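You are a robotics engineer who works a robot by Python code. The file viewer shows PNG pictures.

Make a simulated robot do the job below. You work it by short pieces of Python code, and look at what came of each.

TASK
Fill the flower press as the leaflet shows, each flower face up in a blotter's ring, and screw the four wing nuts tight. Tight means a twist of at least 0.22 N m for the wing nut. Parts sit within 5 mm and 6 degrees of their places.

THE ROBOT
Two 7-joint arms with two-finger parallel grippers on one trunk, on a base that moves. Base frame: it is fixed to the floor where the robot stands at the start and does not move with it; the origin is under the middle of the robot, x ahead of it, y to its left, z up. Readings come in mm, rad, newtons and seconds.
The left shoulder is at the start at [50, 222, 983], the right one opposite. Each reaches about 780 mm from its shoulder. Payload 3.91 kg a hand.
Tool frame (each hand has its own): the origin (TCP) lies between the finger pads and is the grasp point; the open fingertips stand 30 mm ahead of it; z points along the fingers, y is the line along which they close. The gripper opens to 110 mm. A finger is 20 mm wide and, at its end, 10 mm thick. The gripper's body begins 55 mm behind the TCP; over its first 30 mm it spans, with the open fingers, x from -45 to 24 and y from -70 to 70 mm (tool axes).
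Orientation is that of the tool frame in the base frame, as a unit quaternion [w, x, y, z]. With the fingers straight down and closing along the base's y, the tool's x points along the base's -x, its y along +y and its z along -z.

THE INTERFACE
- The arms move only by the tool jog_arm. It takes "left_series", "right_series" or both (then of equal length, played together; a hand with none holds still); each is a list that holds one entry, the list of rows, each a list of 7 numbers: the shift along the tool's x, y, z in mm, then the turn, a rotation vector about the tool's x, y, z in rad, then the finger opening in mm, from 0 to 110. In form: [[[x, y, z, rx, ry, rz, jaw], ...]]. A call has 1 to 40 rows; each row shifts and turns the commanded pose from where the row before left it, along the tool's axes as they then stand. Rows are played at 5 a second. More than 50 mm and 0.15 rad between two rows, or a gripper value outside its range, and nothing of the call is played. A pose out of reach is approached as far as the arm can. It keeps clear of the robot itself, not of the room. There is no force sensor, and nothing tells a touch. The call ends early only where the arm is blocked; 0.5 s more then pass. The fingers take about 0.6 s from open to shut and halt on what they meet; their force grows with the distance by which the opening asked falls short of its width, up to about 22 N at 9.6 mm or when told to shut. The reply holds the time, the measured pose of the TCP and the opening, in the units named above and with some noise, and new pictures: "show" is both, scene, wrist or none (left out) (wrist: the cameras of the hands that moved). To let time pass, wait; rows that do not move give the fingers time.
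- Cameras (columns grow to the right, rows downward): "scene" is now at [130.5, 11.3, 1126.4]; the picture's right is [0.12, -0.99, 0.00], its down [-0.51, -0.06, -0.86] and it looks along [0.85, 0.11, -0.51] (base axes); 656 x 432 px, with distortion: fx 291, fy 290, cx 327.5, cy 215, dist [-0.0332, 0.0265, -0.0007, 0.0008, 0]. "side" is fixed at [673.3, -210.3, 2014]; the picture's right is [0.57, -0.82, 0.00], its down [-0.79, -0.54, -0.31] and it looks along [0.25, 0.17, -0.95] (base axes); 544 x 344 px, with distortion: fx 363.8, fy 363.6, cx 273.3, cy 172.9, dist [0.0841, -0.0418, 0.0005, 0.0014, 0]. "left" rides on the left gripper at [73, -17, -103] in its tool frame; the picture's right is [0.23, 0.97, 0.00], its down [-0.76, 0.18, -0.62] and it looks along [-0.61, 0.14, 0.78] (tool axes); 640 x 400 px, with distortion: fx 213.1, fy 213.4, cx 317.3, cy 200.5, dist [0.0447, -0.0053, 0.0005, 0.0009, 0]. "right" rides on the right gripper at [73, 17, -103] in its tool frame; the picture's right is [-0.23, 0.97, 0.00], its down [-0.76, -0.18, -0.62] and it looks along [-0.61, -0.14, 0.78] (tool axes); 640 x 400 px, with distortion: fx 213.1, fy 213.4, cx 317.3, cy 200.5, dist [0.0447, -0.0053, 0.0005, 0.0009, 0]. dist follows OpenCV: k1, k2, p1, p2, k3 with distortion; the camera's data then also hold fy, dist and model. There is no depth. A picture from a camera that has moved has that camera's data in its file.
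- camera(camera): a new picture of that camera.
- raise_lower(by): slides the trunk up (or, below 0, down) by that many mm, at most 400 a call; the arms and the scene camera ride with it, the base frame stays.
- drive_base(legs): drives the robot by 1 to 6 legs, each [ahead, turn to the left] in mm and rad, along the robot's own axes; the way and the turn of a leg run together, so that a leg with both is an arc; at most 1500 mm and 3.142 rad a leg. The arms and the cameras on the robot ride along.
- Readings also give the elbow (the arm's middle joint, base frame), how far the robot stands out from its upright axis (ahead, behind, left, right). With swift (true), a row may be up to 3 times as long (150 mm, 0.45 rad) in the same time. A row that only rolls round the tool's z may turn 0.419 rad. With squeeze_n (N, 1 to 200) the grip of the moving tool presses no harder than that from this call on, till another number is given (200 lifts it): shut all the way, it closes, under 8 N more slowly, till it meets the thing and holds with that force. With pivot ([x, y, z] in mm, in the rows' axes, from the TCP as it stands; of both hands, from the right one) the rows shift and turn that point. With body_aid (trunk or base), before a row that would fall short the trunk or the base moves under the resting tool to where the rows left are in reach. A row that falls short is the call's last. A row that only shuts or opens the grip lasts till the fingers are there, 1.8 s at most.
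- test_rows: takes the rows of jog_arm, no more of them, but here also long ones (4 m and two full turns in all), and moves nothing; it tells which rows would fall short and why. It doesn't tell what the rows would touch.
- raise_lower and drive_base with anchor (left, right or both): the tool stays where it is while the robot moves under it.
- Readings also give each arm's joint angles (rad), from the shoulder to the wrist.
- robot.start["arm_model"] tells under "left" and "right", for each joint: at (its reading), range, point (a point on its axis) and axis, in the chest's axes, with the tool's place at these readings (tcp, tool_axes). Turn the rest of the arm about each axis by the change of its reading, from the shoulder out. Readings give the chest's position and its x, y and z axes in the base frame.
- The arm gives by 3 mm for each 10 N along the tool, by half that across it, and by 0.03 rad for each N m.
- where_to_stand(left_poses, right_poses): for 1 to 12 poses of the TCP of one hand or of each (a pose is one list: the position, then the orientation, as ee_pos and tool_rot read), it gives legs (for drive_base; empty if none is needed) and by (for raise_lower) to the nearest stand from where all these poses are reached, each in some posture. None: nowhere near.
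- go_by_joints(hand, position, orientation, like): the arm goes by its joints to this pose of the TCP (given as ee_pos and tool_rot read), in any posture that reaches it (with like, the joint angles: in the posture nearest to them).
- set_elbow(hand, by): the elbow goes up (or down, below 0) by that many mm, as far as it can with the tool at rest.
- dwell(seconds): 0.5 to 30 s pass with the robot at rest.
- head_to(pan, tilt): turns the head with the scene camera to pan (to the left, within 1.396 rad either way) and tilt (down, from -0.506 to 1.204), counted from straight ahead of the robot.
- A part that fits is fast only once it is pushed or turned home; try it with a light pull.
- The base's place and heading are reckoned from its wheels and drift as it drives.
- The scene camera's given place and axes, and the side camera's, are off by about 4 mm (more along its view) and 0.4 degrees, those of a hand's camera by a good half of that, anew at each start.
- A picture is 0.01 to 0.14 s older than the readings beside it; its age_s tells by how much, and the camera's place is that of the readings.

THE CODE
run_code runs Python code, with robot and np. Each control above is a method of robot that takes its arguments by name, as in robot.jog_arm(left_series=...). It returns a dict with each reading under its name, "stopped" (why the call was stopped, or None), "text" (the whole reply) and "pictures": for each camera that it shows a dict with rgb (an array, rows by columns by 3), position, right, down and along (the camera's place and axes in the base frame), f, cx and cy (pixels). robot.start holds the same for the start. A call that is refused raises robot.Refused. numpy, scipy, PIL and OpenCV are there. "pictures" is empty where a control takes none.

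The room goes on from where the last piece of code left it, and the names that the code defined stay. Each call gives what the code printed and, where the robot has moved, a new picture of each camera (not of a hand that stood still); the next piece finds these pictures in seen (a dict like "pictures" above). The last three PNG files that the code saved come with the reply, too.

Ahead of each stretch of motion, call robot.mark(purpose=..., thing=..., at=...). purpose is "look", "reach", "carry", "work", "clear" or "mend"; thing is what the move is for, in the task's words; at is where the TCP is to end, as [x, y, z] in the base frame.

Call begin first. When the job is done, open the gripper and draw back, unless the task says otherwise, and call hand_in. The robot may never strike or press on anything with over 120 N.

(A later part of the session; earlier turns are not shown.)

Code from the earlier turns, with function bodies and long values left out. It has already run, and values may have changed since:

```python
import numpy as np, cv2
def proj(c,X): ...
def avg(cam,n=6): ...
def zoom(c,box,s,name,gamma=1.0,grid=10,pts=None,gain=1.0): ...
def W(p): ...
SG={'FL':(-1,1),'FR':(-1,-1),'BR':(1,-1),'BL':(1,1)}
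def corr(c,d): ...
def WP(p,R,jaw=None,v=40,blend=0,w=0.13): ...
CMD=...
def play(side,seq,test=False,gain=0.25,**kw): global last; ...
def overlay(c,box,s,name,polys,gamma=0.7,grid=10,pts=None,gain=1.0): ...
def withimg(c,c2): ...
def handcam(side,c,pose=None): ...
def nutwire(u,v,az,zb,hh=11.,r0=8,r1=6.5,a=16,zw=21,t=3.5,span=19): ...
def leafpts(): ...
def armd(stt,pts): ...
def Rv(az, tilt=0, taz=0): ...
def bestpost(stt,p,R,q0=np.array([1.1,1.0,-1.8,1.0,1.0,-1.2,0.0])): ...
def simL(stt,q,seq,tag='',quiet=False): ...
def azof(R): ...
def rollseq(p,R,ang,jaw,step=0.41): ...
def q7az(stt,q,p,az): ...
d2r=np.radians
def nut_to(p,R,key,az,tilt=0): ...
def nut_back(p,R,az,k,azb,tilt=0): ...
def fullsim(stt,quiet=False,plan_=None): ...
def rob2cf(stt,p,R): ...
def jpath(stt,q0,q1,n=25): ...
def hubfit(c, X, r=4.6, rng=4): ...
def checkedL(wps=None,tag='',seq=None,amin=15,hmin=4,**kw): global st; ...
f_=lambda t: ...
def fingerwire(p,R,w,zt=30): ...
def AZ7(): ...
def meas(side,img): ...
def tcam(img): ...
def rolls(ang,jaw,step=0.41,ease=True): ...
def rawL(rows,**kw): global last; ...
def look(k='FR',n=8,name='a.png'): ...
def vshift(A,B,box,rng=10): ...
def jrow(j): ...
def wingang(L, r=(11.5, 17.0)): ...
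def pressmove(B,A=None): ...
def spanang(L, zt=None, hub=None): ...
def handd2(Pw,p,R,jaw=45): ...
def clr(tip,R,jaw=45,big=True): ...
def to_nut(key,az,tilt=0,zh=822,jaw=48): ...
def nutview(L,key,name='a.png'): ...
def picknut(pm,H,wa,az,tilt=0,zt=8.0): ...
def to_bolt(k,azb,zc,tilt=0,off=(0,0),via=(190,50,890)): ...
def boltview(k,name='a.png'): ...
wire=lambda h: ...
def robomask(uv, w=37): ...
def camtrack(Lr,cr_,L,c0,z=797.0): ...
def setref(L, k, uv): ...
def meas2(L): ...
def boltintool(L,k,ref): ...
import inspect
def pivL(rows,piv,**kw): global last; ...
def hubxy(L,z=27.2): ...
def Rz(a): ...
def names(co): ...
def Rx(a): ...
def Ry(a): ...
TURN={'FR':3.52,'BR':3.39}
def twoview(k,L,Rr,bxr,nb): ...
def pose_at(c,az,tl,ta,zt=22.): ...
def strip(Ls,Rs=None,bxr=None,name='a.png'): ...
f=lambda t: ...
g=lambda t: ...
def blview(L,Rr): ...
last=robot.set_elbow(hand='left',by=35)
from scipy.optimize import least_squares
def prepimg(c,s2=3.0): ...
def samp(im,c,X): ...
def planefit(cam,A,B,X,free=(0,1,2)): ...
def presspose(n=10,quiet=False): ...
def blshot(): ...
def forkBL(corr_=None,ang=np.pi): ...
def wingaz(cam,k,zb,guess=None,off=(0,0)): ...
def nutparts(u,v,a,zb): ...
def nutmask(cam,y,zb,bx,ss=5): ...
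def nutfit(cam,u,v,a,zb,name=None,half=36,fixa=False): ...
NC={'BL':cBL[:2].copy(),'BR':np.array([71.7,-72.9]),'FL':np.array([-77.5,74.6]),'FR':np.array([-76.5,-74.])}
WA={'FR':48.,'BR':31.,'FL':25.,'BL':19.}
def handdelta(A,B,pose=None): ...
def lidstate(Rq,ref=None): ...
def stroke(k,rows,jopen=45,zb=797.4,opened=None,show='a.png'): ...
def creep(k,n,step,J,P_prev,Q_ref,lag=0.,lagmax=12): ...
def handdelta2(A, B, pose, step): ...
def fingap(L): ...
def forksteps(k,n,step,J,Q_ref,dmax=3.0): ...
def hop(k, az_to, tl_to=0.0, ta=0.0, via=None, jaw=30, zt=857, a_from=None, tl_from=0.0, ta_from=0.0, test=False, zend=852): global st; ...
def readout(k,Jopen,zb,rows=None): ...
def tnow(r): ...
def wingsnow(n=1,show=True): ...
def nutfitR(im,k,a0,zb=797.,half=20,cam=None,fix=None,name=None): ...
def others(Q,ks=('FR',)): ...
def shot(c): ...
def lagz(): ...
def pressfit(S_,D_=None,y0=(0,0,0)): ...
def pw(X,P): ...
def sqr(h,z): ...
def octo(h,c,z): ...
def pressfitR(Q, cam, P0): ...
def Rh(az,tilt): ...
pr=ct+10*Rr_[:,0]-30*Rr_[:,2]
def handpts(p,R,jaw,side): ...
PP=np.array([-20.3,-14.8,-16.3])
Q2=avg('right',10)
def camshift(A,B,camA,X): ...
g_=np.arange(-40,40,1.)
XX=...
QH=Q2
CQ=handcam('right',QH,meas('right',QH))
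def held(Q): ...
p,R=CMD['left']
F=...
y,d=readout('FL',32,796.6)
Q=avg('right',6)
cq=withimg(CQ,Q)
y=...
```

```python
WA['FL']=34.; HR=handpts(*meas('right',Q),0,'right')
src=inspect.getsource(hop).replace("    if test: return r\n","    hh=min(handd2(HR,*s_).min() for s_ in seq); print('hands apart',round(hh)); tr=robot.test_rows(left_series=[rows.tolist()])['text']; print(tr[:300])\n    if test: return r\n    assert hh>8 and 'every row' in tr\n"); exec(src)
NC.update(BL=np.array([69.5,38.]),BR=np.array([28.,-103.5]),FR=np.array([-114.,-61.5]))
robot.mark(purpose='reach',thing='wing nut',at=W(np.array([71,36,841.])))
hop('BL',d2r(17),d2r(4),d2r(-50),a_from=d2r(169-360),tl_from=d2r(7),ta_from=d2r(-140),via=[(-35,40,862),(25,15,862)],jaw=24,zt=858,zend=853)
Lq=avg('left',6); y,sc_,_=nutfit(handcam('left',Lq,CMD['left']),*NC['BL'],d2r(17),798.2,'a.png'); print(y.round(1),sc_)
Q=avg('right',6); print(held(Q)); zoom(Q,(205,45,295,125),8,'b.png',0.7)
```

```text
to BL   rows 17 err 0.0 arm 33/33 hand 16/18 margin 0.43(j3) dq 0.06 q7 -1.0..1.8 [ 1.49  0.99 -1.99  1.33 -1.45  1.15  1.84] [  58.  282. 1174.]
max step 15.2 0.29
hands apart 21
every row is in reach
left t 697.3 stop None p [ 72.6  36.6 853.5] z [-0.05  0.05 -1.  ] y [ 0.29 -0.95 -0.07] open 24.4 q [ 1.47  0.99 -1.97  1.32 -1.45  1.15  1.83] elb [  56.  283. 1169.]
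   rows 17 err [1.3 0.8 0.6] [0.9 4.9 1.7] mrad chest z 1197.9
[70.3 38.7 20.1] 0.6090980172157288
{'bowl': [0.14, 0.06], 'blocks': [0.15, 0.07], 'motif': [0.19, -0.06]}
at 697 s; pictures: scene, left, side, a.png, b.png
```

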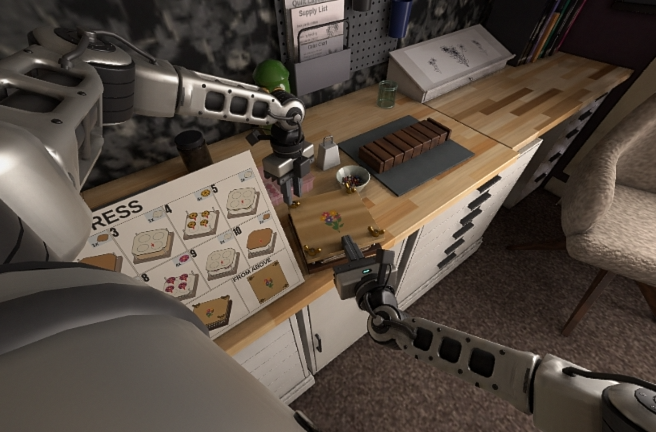

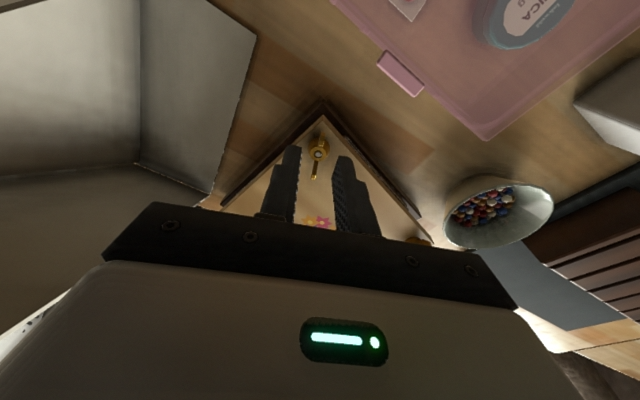

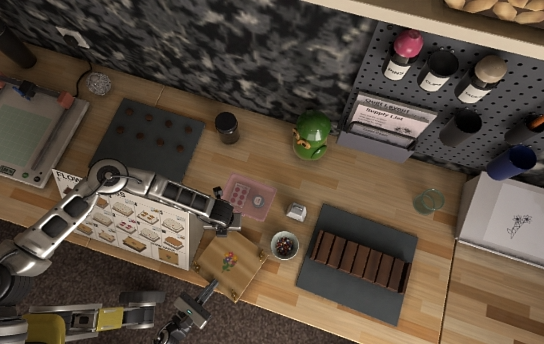

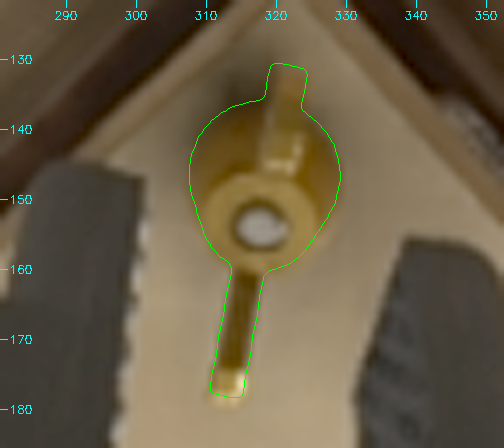

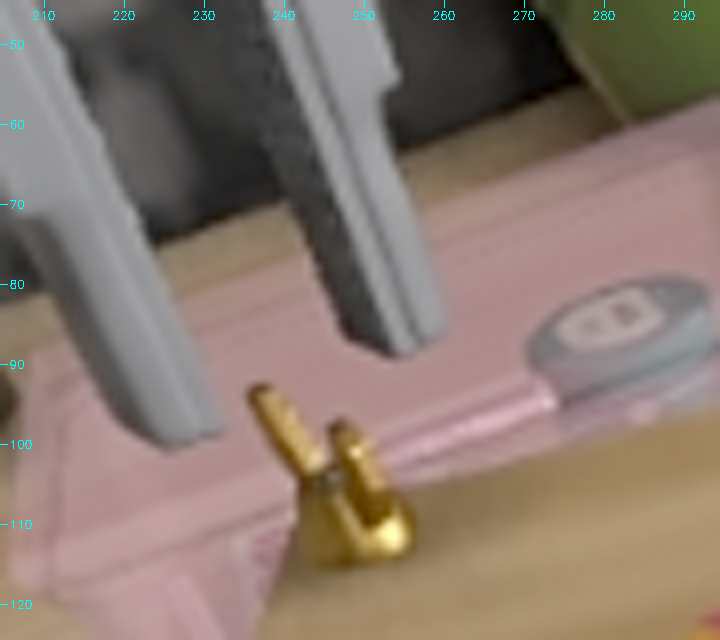

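```python
def tipview(k,Q,ncmd,zbc,jaw,name='b.png',half=36):
    cq=withimg(CQ,Q); y,sc_,_=nutfit(cq,*NR[k],d2r(WA[k]),797.,half=44 if k=='FR' else 20,fixa=True); off=np.array([y[0]-ncmd[0],y[1]-ncmd[1],797.-zbc])
    p,R=CMD['left']; boxes=[np.array([[sx*10,s*(jaw/2+t),30] for sx,t in ((1,0),(1,10),(-1,10),(-1,0))])@R.T+p+off for s in (1,-1)]
    q=proj(cq,[[y[0],y[1],815]])[0]; overlay(cq,(int(q[0])-half,int(q[1])-half,int(q[0])+half,int(q[1])+half*2//3),800//(2*half),name,boxes+nutwire(y[0],y[1],d2r(y[2]),797.,r0=8.5,a=14.8,zw=21.3)[:2],gamma=0.7); return y
NR={'BL':(68.7,38.3),'FR':(-111,-63.9),'BR':(27.7,-101.9)}; WA['BL']=20.
print(tipview('BL',Q,(70.0,38.7),798.2,24.4))
```

```text
[69.32 37.29 16.57]
at 697 s; pictures: b.png
```

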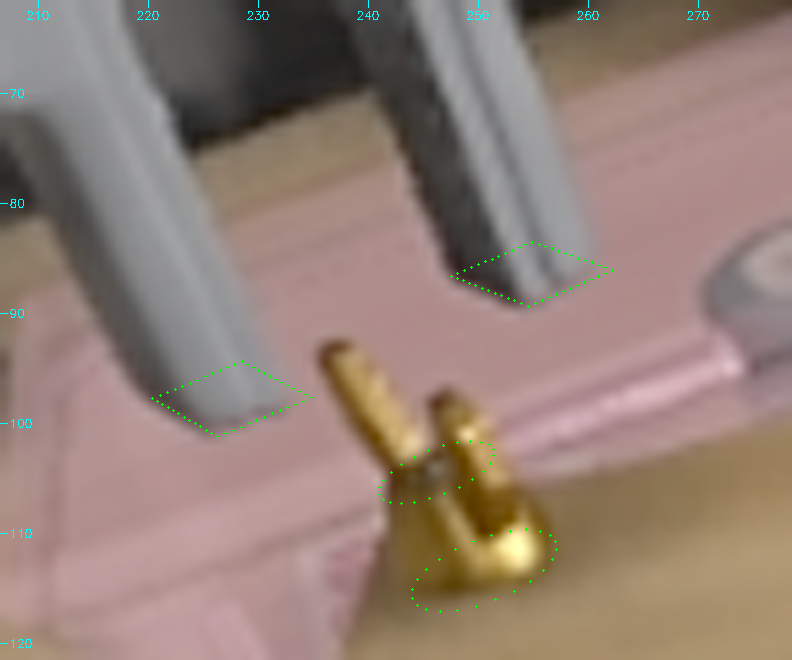

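```python
NC['BL']=np.array([70.0,38.7]); Rn=Rv(d2r(20),d2r(4),d2r(-50)); c=np.r_[NC['BL'],813.5]
checkedL([WP(c-34*Rn[:,2],Rn,18,v=8,blend=3),WP(c-27.4*Rn[:,2],Rn,14,v=8)],'down',gain=0.0)
rawL(jrow(0),squeeze_n=12)
F=avg('left',4); Q=avg('right',4); print(held(Q)); tipview('BL',Q,NC['BL'],798.2,last['left_opening']); zoom(F,(282,130,352,195),8,'a.png',0.6)
```

```text
down    rows 3 err 0.0 arm 24/24 hand 18/19 margin 0.59(j3) dq 0.01 q7 1.9..1.9 [ 1.45  0.98 -1.97  1.31 -1.45  1.12  1.89] [  57.  280. 1168.]
left t 698.4 stop None p [ 71.8  37.7 840. ] z [-0.05  0.06 -1.  ] y [ 0.34 -0.94 -0.07] open 14.4 q [ 1.44  0.98 -1.97  1.3  -1.45  1.12  1.88] elb [  58.  281. 1167.]
   rows 3 err [ 0.6  0.5 -0.8] [1.9 2.4 3.7] mrad chest z 1198.0
t 699.4 p [ 71.8  37.4 840.5] err [ 0.5  0.2 -0.3] rot err mrad [-3. -4. -2.] az 20 open 2.7 q [ 1.45  0.98 -1.97  1.31 -1.45  1.12  1.88]
{'bowl': [0.14, 0.02], 'blocks': [0.15, 0.06], 'motif': [-0.15, 0.05]}
at 699 s; pictures: scene, left, side, b.png, a.png
```

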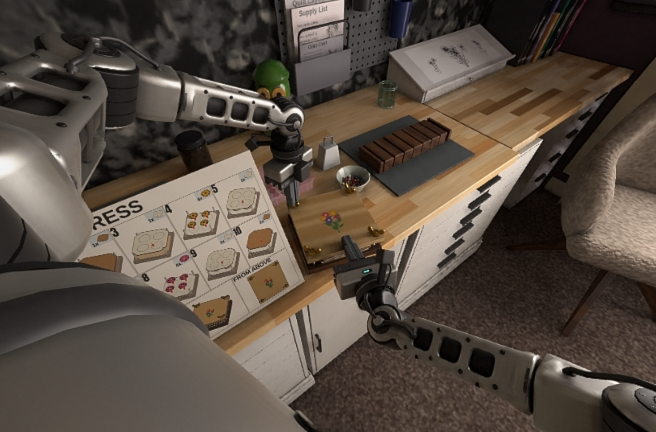

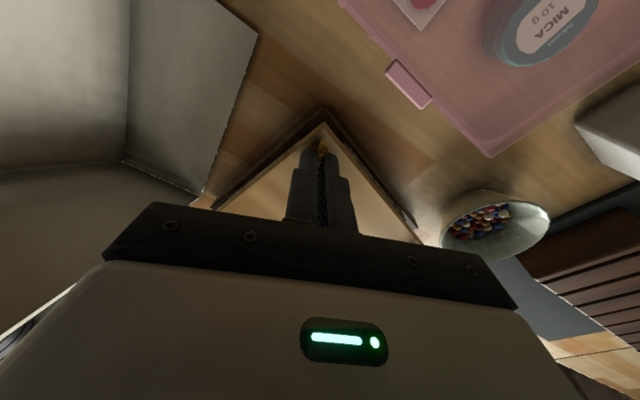

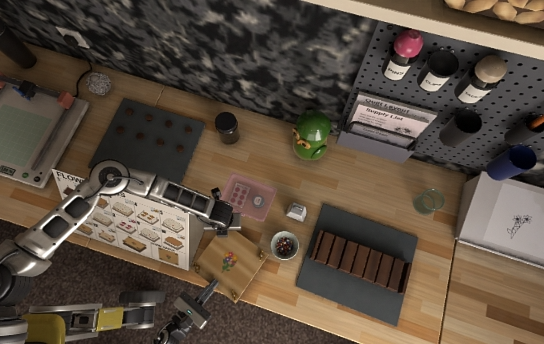

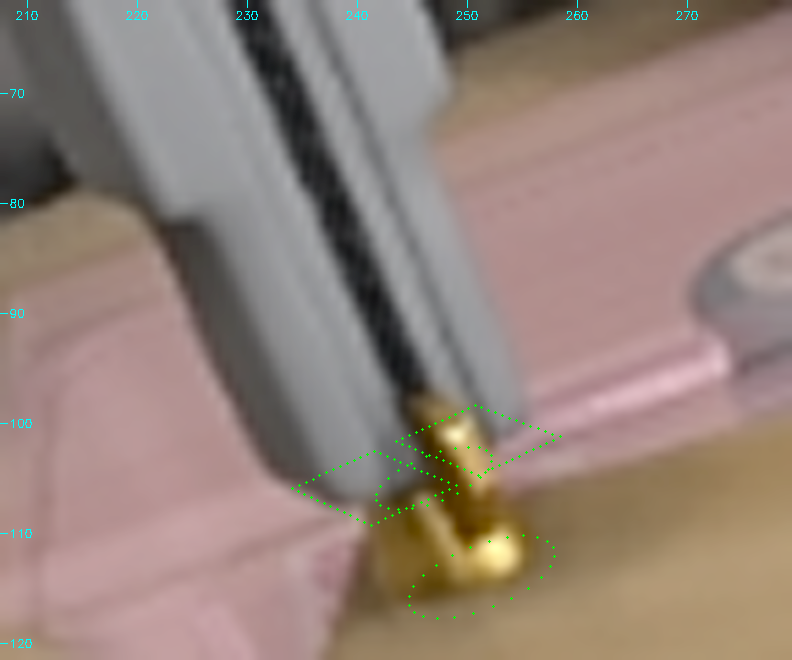

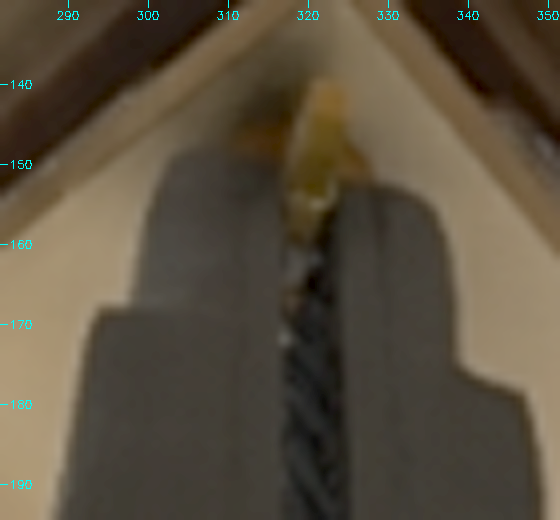

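```python
robot.mark(purpose='work',thing='wing nut',at=W(CMD['left'][0]))
def alpha(J):
    from scipy.optimize import brentq
    return 0. if J<=3 else np.degrees(brentq(lambda a:3/np.cos(a)+20*np.tan(a)-J,0,1.2))
def tighten(steps,azmin):
    tot=0
    for a in steps:
        al=alpha(last['left_opening']); a=min(a,max(0.12,a-d2r(al))) if a<0.6 else a
        if last['left_joint angles'][6]-a<azmin: print('end of range'); break
        rawL(rolls(a,0,ease=a>0.9)); tot+=a; print('   turned',round(np.degrees(tot)),'opening',last['left_opening'],'alpha',round(alpha(last['left_opening'])),'lag',round(lagz()))
        if lagz()>19 or last['left_opening']>13 or last['stopped']: break
    return tot
tot=tighten([1.6,0.5,0.5,0.5,0.5,0.45],-2.25)
Q=avg('right',3); print(held(Q)); zoom(Q,(190,50,480,220),4,'b.png',0.7,grid=20)
```

```text
t 700.8 p [ 71.5  36.7 841.6] err [ 0.3 -0.6  0.8] rot err mrad [-0.  2.  4.] az -72 open 2.7 q [ 1.43  0.98 -1.94  1.31 -1.47  1.14  0.28]
   turned 92 opening 2.7 alpha 0 lag -4
t 701.6 p [ 71.3  36.6 841.5] err [ 0.  -0.6  0.7] rot err mrad [-2.  1.  3.] az -101 open 3.2 q [ 1.41  0.98 -1.91  1.31 -1.48  1.15 -0.22]
   turned 120 opening 3.2 alpha 1 lag -3
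t 702.5 p [ 71.   36.7 841.5] err [-0.2 -0.6  0.7] rot err mrad [-1. -4. -1.] az -128 open 3.2 q [ 1.4   0.99 -1.88  1.31 -1.5   1.16 -0.7 ]
   turned 148 opening 3.2 alpha 1 lag 1
t 703.3 p [ 71.   37.  841.5] err [-0.2 -0.3  0.7] rot err mrad [2. 3. 2.] az -157 open 3.2 q [ 1.43  0.99 -1.92  1.32 -1.48  1.15 -1.19]
   turned 176 opening 3.2 alpha 1 lag -2
t 704.2 p [ 71.1  37.3 841.6] err [-0.1  0.   0.8] rot err mrad [ 4.  2. -4.] az 176 open 3.2 q [ 1.41  1.   -1.89  1.32 -1.49  1.16 -1.68]
   turned 205 opening 3.2 alpha 1 lag 4
t 704.9 p [ 71.4  36.6 840.5] err [ 0.1 -0.7 -0.3] rot err mrad [-1. -1. -6.] az 151 open 3.7 q [ 1.4   1.   -1.87  1.32 -1.5   1.17 -2.11]
   turned 230 opening 3.7 alpha 2 lag 6
{'bowl': [-0.01, 0.13], 'blocks': [-0.08, 0.22], 'motif': [-0.39, 0.07]}
at 705 s; pictures: scene, left, side, b.png
```

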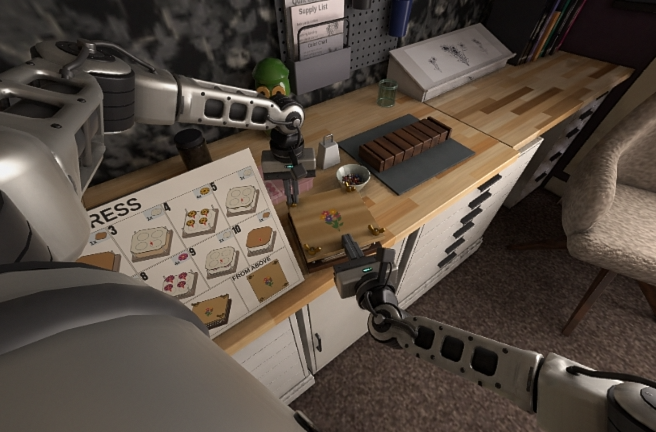

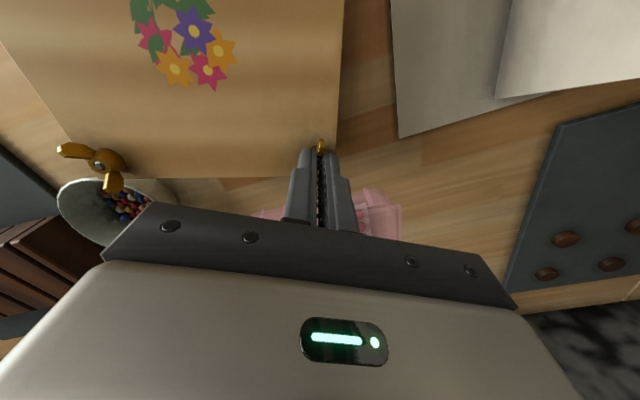

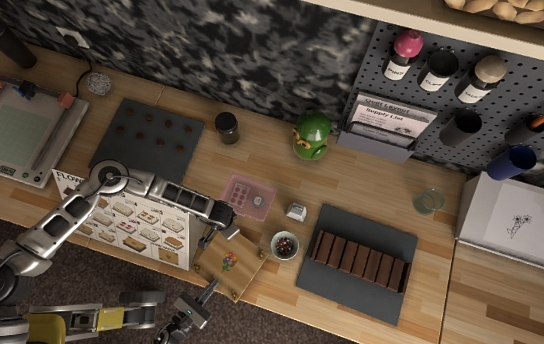

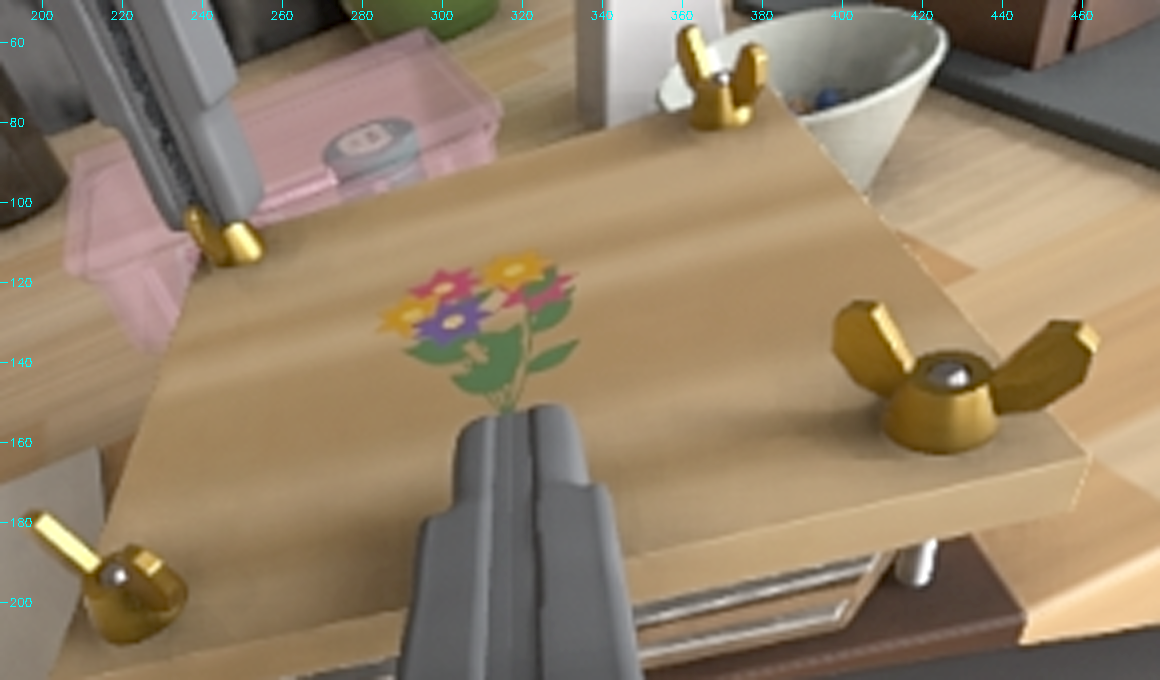

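```python
TURN['BL']=3.565+229/360
rawL(jrow(43)+rolls(-np.pi-0.02,43),squeeze_n=200)
F=avg('left',4); y,sc_,pic=nutfit(handcam('left',F,CMD['left']),*NC['BL'],azof(CMD['left'][1]),797.4,'a.png'); print(y.round(1),np.degrees(azof(CMD['left'][1])))
assert abs((y[2]-np.degrees(azof(CMD['left'][1]))+90)%180-90)<12
rawL(jrow(10)); rawL(jrow(0),squeeze_n=12)
tot=tighten([0.45]*7,-2.25)
Q=avg('right',3); print(held(Q)); zoom(Q,(190,50,480,220),4,'b.png',0.7,grid=20)
```

```text
t 707.6 p [ 73.1  36.6 841.8] err [ 1.9 -0.7  1. ] rot err mrad [-1. -5. -2.] az -28 open 42.7 q [ 1.43  0.98 -1.93  1.31 -1.47  1.14  1.03]
[ 70.4  38.6 -24.6] -28.56445911643994
t 708.1 p [ 71.9  37.5 841.6] err [0.7 0.2 0.8] rot err mrad [ 2. -3. -2.] az -28 open 9.7 q [ 1.43  0.98 -1.93  1.31 -1.47  1.14  1.03]
t 709.5 p [ 71.9  37.1 842.1] err [ 0.7 -0.2  1.3] rot err mrad [-4.  3. -4.] az -28 open 3.4 q [ 1.43  0.99 -1.93  1.31 -1.47  1.14  1.04]
t 710.8 p [ 71.3  37.3 841.9] err [0.1 0.1 1.1] rot err mrad [-0.  1. -9.] az -53 open 13.0 q [ 1.41  0.99 -1.91  1.31 -1.49  1.15  0.62]
   turned 25 opening 13.0 alpha 26 lag 9
t 711.5 p [ 72.   38.3 841.3] err [0.7 1.  0.5] rot err mrad [  3.   3. -13.] az -59 open 15.9 q [ 1.41  0.99 -1.9   1.31 -1.49  1.15  0.5 ]
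   turned 32 opening 15.9 alpha 32 lag 13
{'bowl': [0.21, -0.1], 'blocks': [0.07, 0.08], 'motif': [-0.45, 0.17]}
at 712 s; pictures: scene, left, side, a.png, b.png
```

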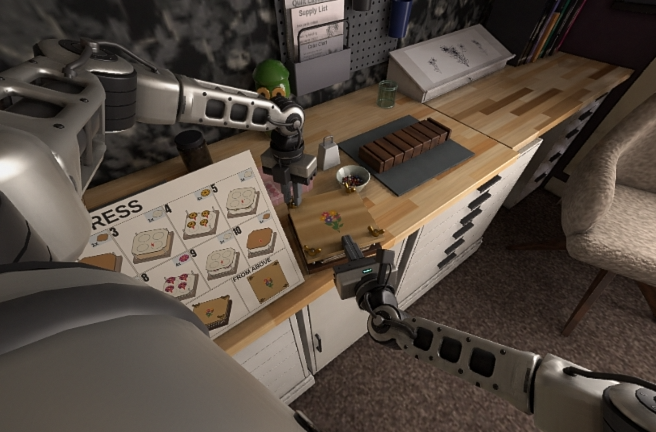

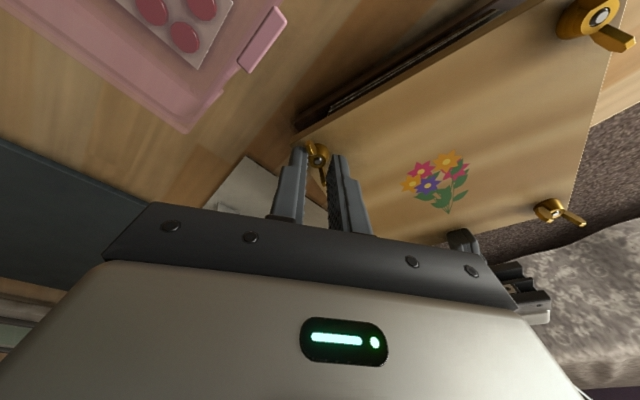

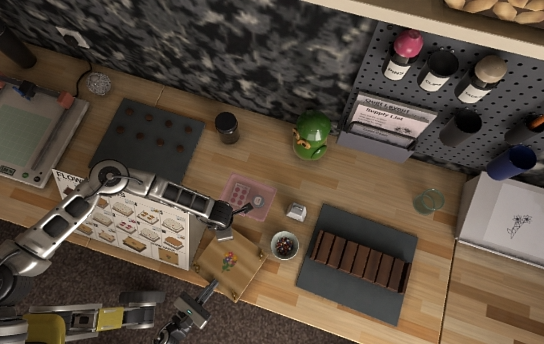

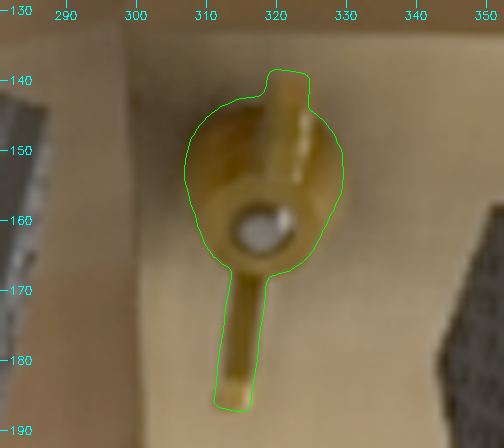

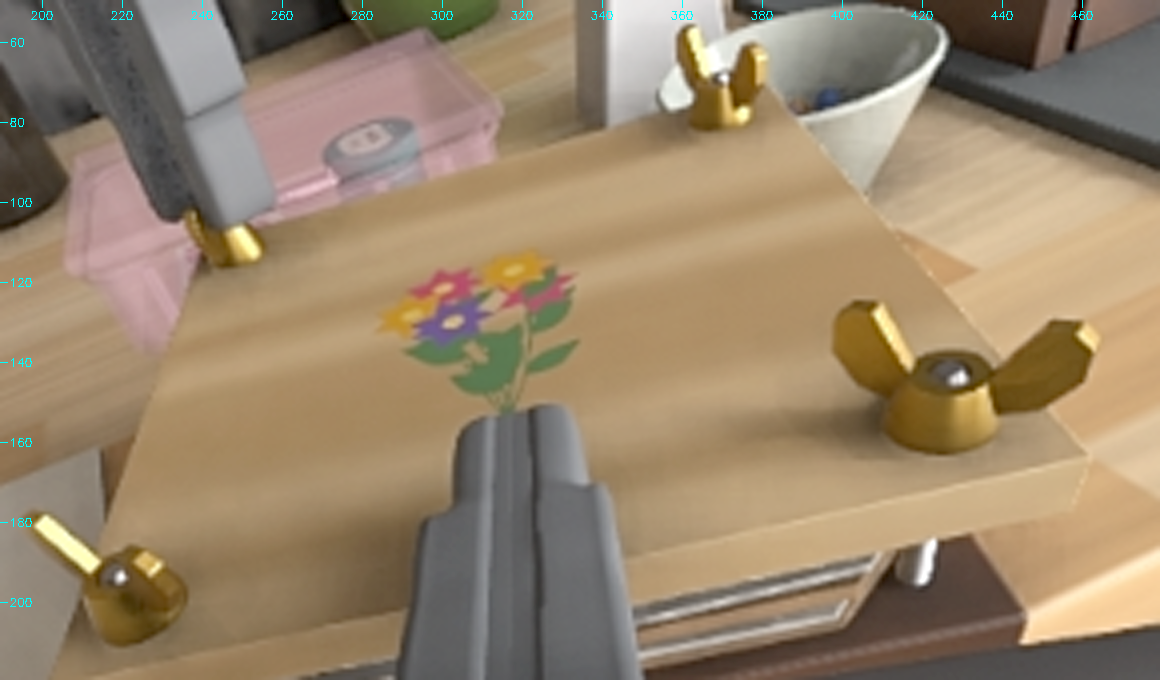

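```python
def firm(k,zb,target=19,Jopen=30):
    rawL(rolls(0.03,0,ease=False),squeeze_n=200); print('   opening',last['left_opening'],'lag',round(lagz()))
    for i in range(2):
        if lagz()>=target: break
        rawL(rolls(0.035,0,ease=False)); print('   opening',last['left_opening'],'lag',round(lagz()))
    return readout(k,Jopen,zb)
y,d=firm('BL',797.3); WA['BL']=y[2]
Q=avg('right',4); print(held(Q))
```

```text
t 712.1 p [ 72.   38.3 841.3] err [0.7 1.  0.5] rot err mrad [ -1.   7. -26.] az -60 open 16.1 q [ 1.41  0.99 -1.9   1.32 -1.49  1.14  0.49]
   opening 16.1 lag 26
t 712.9 p [ 72.6  38.8 841.8] err [1.4 1.5 1. ] rot err mrad [-4. -2.  0.] az -62 open 30.0 q [ 1.4   0.99 -1.9   1.31 -1.48  1.15  0.45]
BL opening 16.1 spring-back mm [ 0.1  -0.68 -0.14] mrad [-1.4 -8.2 24.6] => 0.82 N m (pts 98 ) nut [ 70.1  38.  155.6]
{'bowl': [0.21, 0.03], 'blocks': [0.26, 0.01], 'motif': [-0.19, 0.08]}
at 713 s; pictures: scene, left, side, a.png
```

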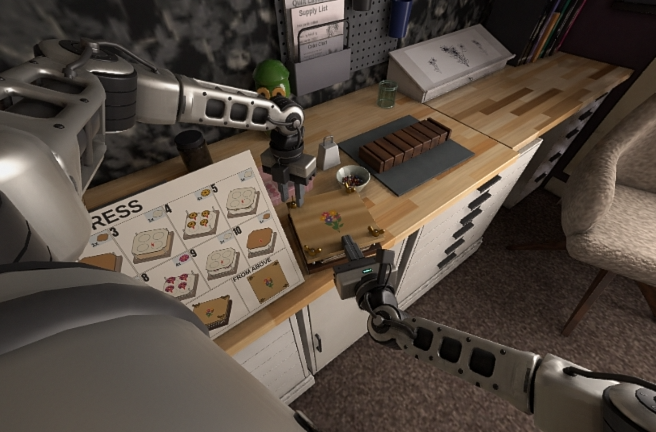

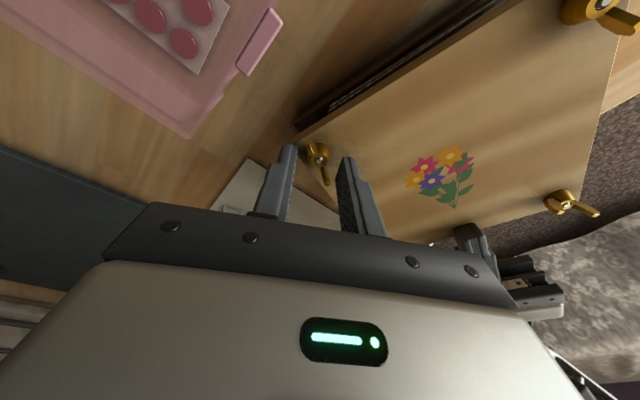

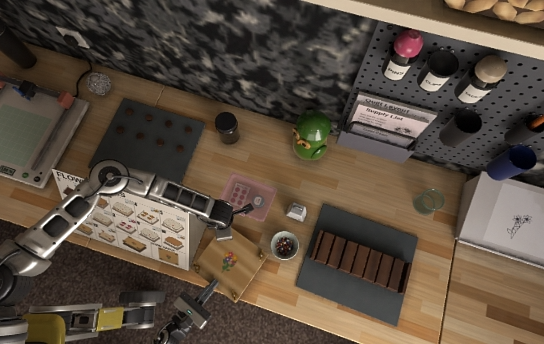

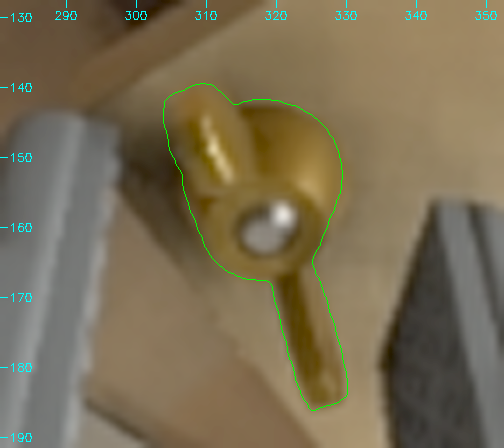

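```python
TURN['BL']=4.19; WA['BR']=1.
robot.mark(purpose='reach',thing='wing nut',at=W(np.array([30,-106,841.])))
hop('BR',d2r(1),a_from=d2r(-62),tl_from=d2r(4),ta_from=d2r(-50),jaw=24,zt=857,zend=853)
Lq=avg('left',6); y,sc_,_=nutfit(handcam('left',Lq,CMD['left']),*NC['BR'],d2r(1),797.7,'a.png'); print(y.round(1),sc_)
Q=avg('right',6); print(held(Q)); print(tipview('BR',Q,y[:2],797.7,24.))
```

```text
to BR   rows 8 err 0.0 arm 31/87 hand 35/146 margin 0.67(j3) dq 0.14 q7 0.5..1.5 [ 1.39  0.51 -1.86  0.77 -1.41  1.2   1.5 ] [ -15.  163. 1144.]
max step 36.9 0.28
hands apart 117
every row is in reach
left t 715.0 stop None p [  29.8 -102.2  851.1] z [ 0. -0. -1.] y [ 0.02 -1.    0.  ] open 24.1 q [ 1.4   0.51 -1.88  0.76 -1.38  1.19  1.49] elb [ -17.  163. 1144.]
   rows 8 err [ 1.8  1.3 -1.9] [-0.2 -2.   1.3] mrad chest z 1195.5
[  28.4 -103.8    6.4] 0.712741494178772
{'bowl': [-0.1, 0.12], 'blocks': [-0.14, 0.15], 'motif': [-0.59, 0.13]}
[  25.71 -100.2    -2.41]
at 715 s; pictures: scene, left, side, a.png, b.png
```

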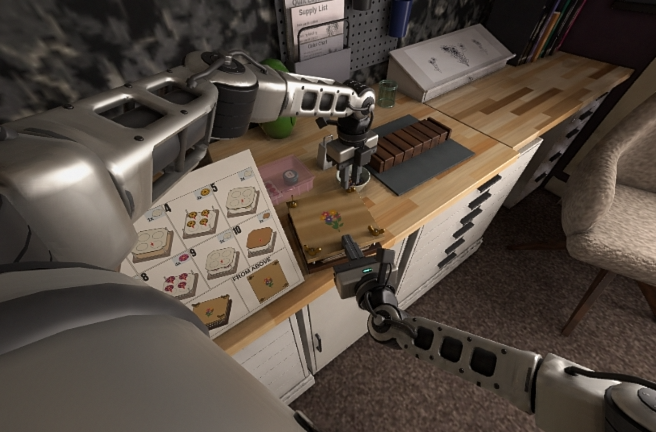

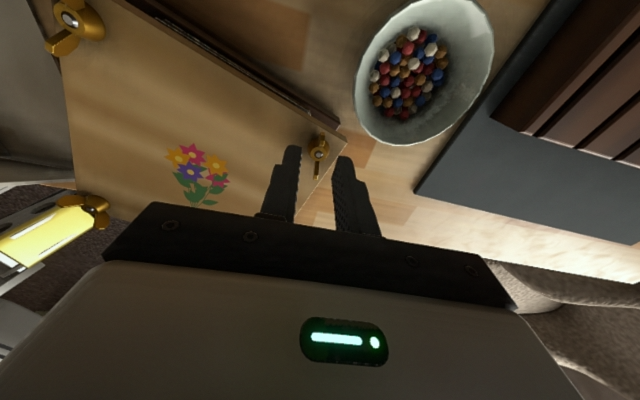

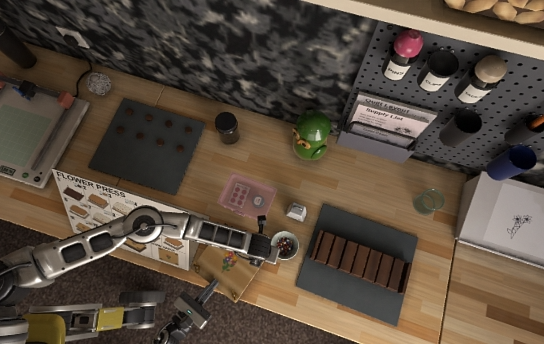

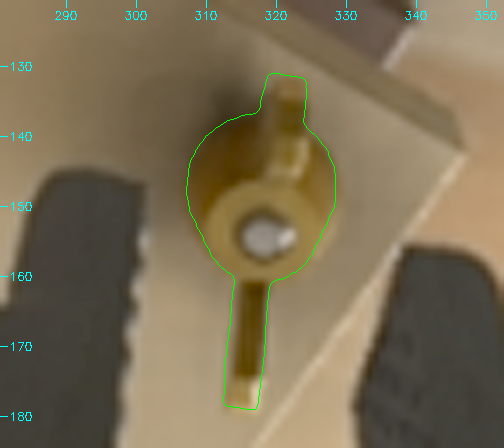

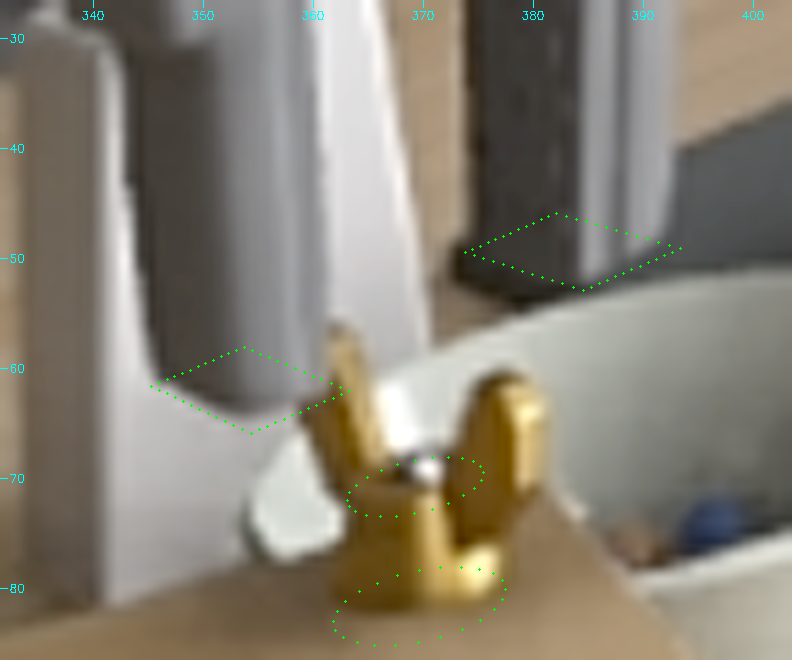

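```python
def pinch(k,xy,wa,z,tl=0.,ta=0.):
    NC[k]=np.array(xy,float); Rn=Rv(d2r(wa),tl,ta); c=np.r_[NC[k],813.5]
    checkedL([WP(c-34*Rn[:,2],Rn,16,v=8,blend=3),WP(c-(z-813.5)*Rn[:,2],Rn,13,v=8)],'down',gain=0.0)
    rawL(jrow(0),squeeze_n=12); assert last['left_opening']<6.5
pinch('BR',(28.4,-104.0),6.,841.0)
robot.mark(purpose='work',thing='wing nut',at=W(CMD['left'][0]))
tot=tighten([0.9,0.5,0.5,0.5,0.5,0.5,0.5],-2.75)
Q=avg('right',3); print(held(Q)); zoom(Q,(190,40,480,220),4,'b.png',0.7,grid=20)
```

```text
down    rows 3 err 0.0 arm 83/83 hand 144/144 margin 0.68(j3) dq 0.02 q7 1.5..1.6 [ 1.38  0.49 -1.88  0.73 -1.38  1.18  1.56] [ -21.  160. 1138.]
left t 717.1 stop None p [  28.6 -103.1  839.6] z [ 0. -0. -1.] y [ 0.1  -0.99  0.  ] open 12.7 q [ 1.37  0.48 -1.88  0.72 -1.38  1.18  1.56] elb [ -22.  162. 1138.]
   rows 3 err [ 0.2  0.9 -1.4] [-0.3 -4.   0.9] mrad chest z 1195.5
t 718.0 p [  31.5 -103.9  840.6] err [ 3.1  0.1 -0.4] rot err mrad [ 2. -2.  1.] az 6 open 2.9 q [ 1.37  0.48 -1.88  0.7  -1.37  1.18  1.54]
t 719.2 p [  31.  -103.7  840.5] err [ 2.6  0.3 -0.5] rot err mrad [ 2. -1. -6.] az -45 open 8.0 q [ 1.36  0.48 -1.84  0.71 -1.41  1.2   0.66]
   turned 52 opening 8.0 alpha 14 lag 6
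t 719.9 p [  31.7 -104.2  840.5] err [ 3.3 -0.2 -0.5] rot err mrad [-1. -2. -8.] az -60 open 13.9 q [ 1.36  0.48 -1.83  0.7  -1.42  1.2   0.4 ]
   turned 66 opening 13.9 alpha 28 lag 8
{'bowl': [-0.02, 0.15], 'blocks': [-0.05, 0.17], 'motif': [-0.45, 0.17]}
at 720 s; pictures: scene, left, side, b.png
```

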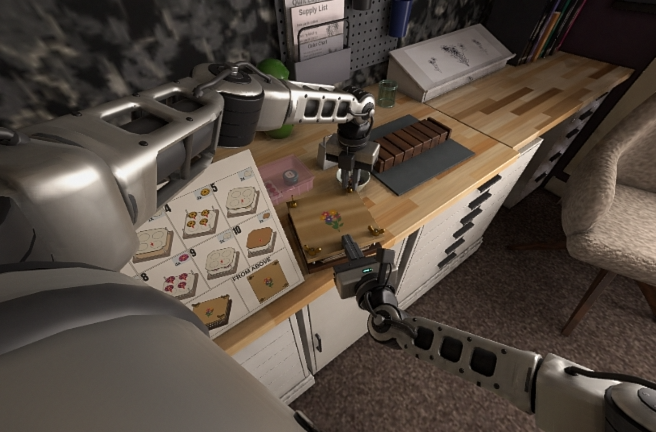

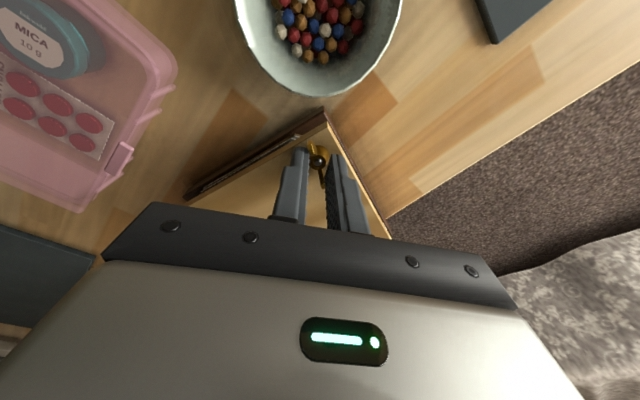

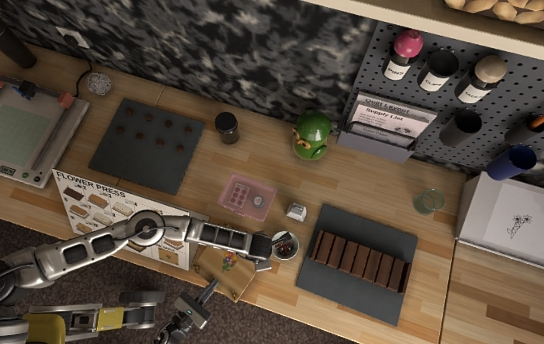

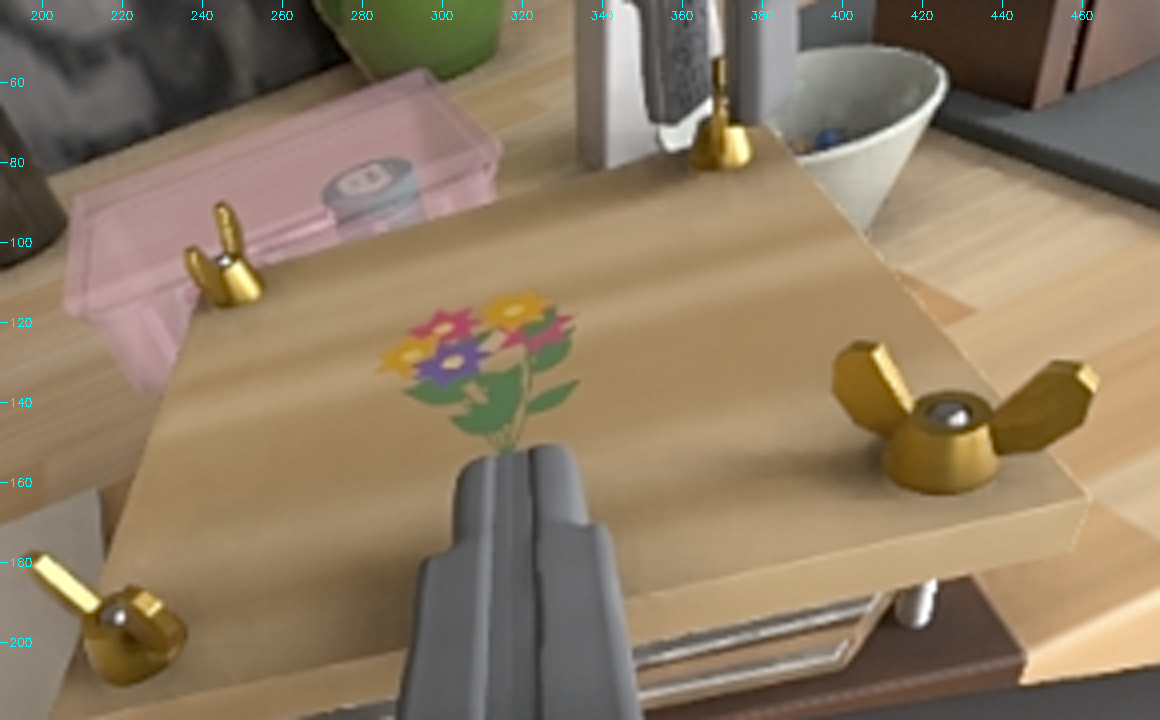

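```python
F=avg('left',4); y0,sc_,pic=nutfit(handcam('left',F,CMD['left']),*NC['BR'],d2r(-32),797.5,fixa=True); print(y0.round(1))
y,d=firm('BR',797.5); WA['BR']=y[2]
Q=avg('right',4); print(held(Q))
```

```text
[  28.1 -103.8  -31.3]
t 720.5 p [  31.7 -104.1  840.5] err [ 3.3 -0.1 -0.5] rot err mrad [ -1.  -2. -27.] az -61 open 14.1 q [ 1.36  0.49 -1.83  0.71 -1.42  1.2   0.39]
   opening 14.1 lag 27
t 721.2 p [  30.1 -103.1  841.4] err [1.7 0.9 0.4] rot err mrad [ 0.  0. -1.] az -62 open 30.2 q [ 1.36  0.49 -1.83  0.72 -1.42  1.19  0.37]
BR opening 14.1 spring-back mm [-1.09  0.25  0.07] mrad [-0.1  1.  25.7] => 0.86 N m (pts 490 ) nut [  29.  -104.   151.7]
{'bowl': [-0.05, 0.11], 'blocks': [-0.17, 0.19], 'motif': [-0.5, 0.1]}
at 721 s; pictures: scene, left, side, a.png
```

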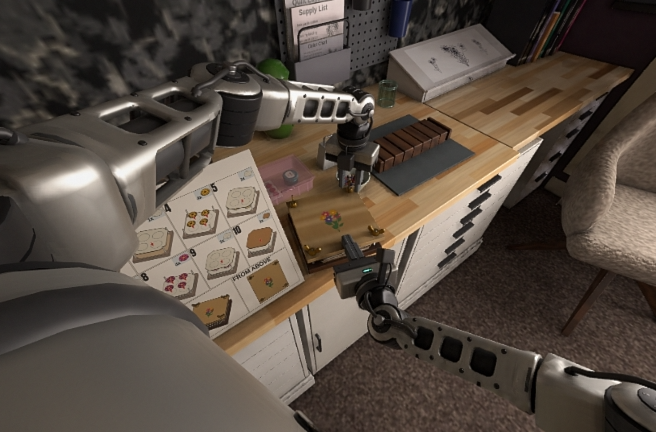

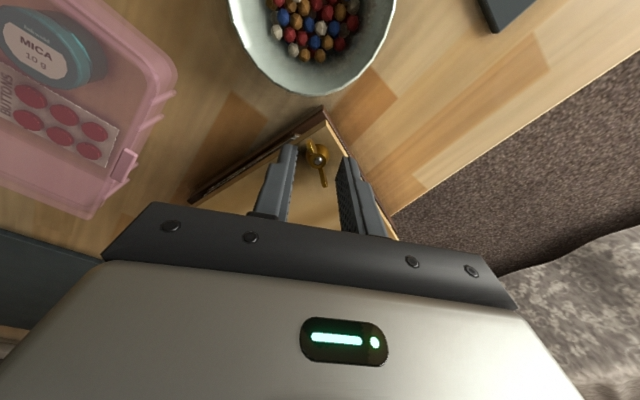

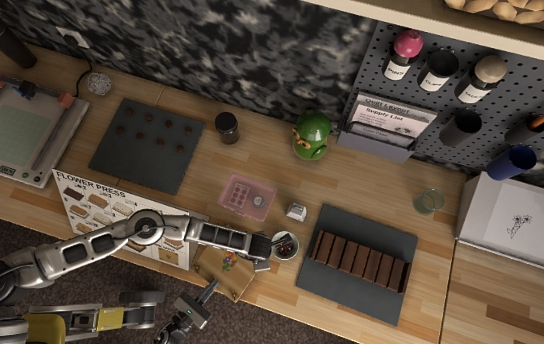

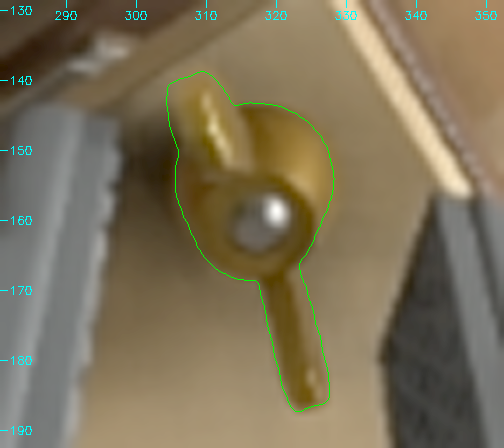

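```python
WA['FR']=34.
robot.mark(purpose='reach',thing='wing nut',at=W(np.array([-112,-65,841.])))
hop('FR',d2r(34),a_from=d2r(-62),jaw=24,zt=857,zend=853,via=[(-48,-88,860)])
Lq=avg('left',6); y,sc_,_=nutfit(handcam('left',Lq,CMD['left']),*NC['FR'],d2r(34),798.3,'a.png'); print(y.round(1),sc_)
Q=avg('right',6); print(held(Q)); print(tipview('FR',Q,y[:2],798.3,24.,half=60))
```

```text
to FR   rows 10 err 0.0 arm 85/108 hand 118/118 margin 0.61(j3) dq 0.12 q7 0.4..2.7 [ 1.48  0.58 -1.95  1.42 -1.58  1.13  2.69] [  -1.  175. 1165.]
max step 25.8 0.28
hands apart 26
every row is in reach
left t 723.6 stop None p [-111.6  -60.3  853. ] z [ 0. -0. -1.] y [ 0.56 -0.83  0.  ] open 24.2 q [ 1.51  0.57 -1.99  1.42 -1.56  1.11  2.68] elb [  -2.  174. 1172.]
   rows 10 err [2.4 1.2 0. ] [-2.  -0.4  3.7] mrad chest z 1194.5
[-115.   -63.2   37. ] 0.8386006355285645
{'bowl': [0.01, 0.22], 'blocks': [0.42, -1.56], 'motif': [-0.42, 0.06]}
[-110.89  -63.53   36.63]
at 724 s; pictures: scene, left, side, a.png, b.png
```

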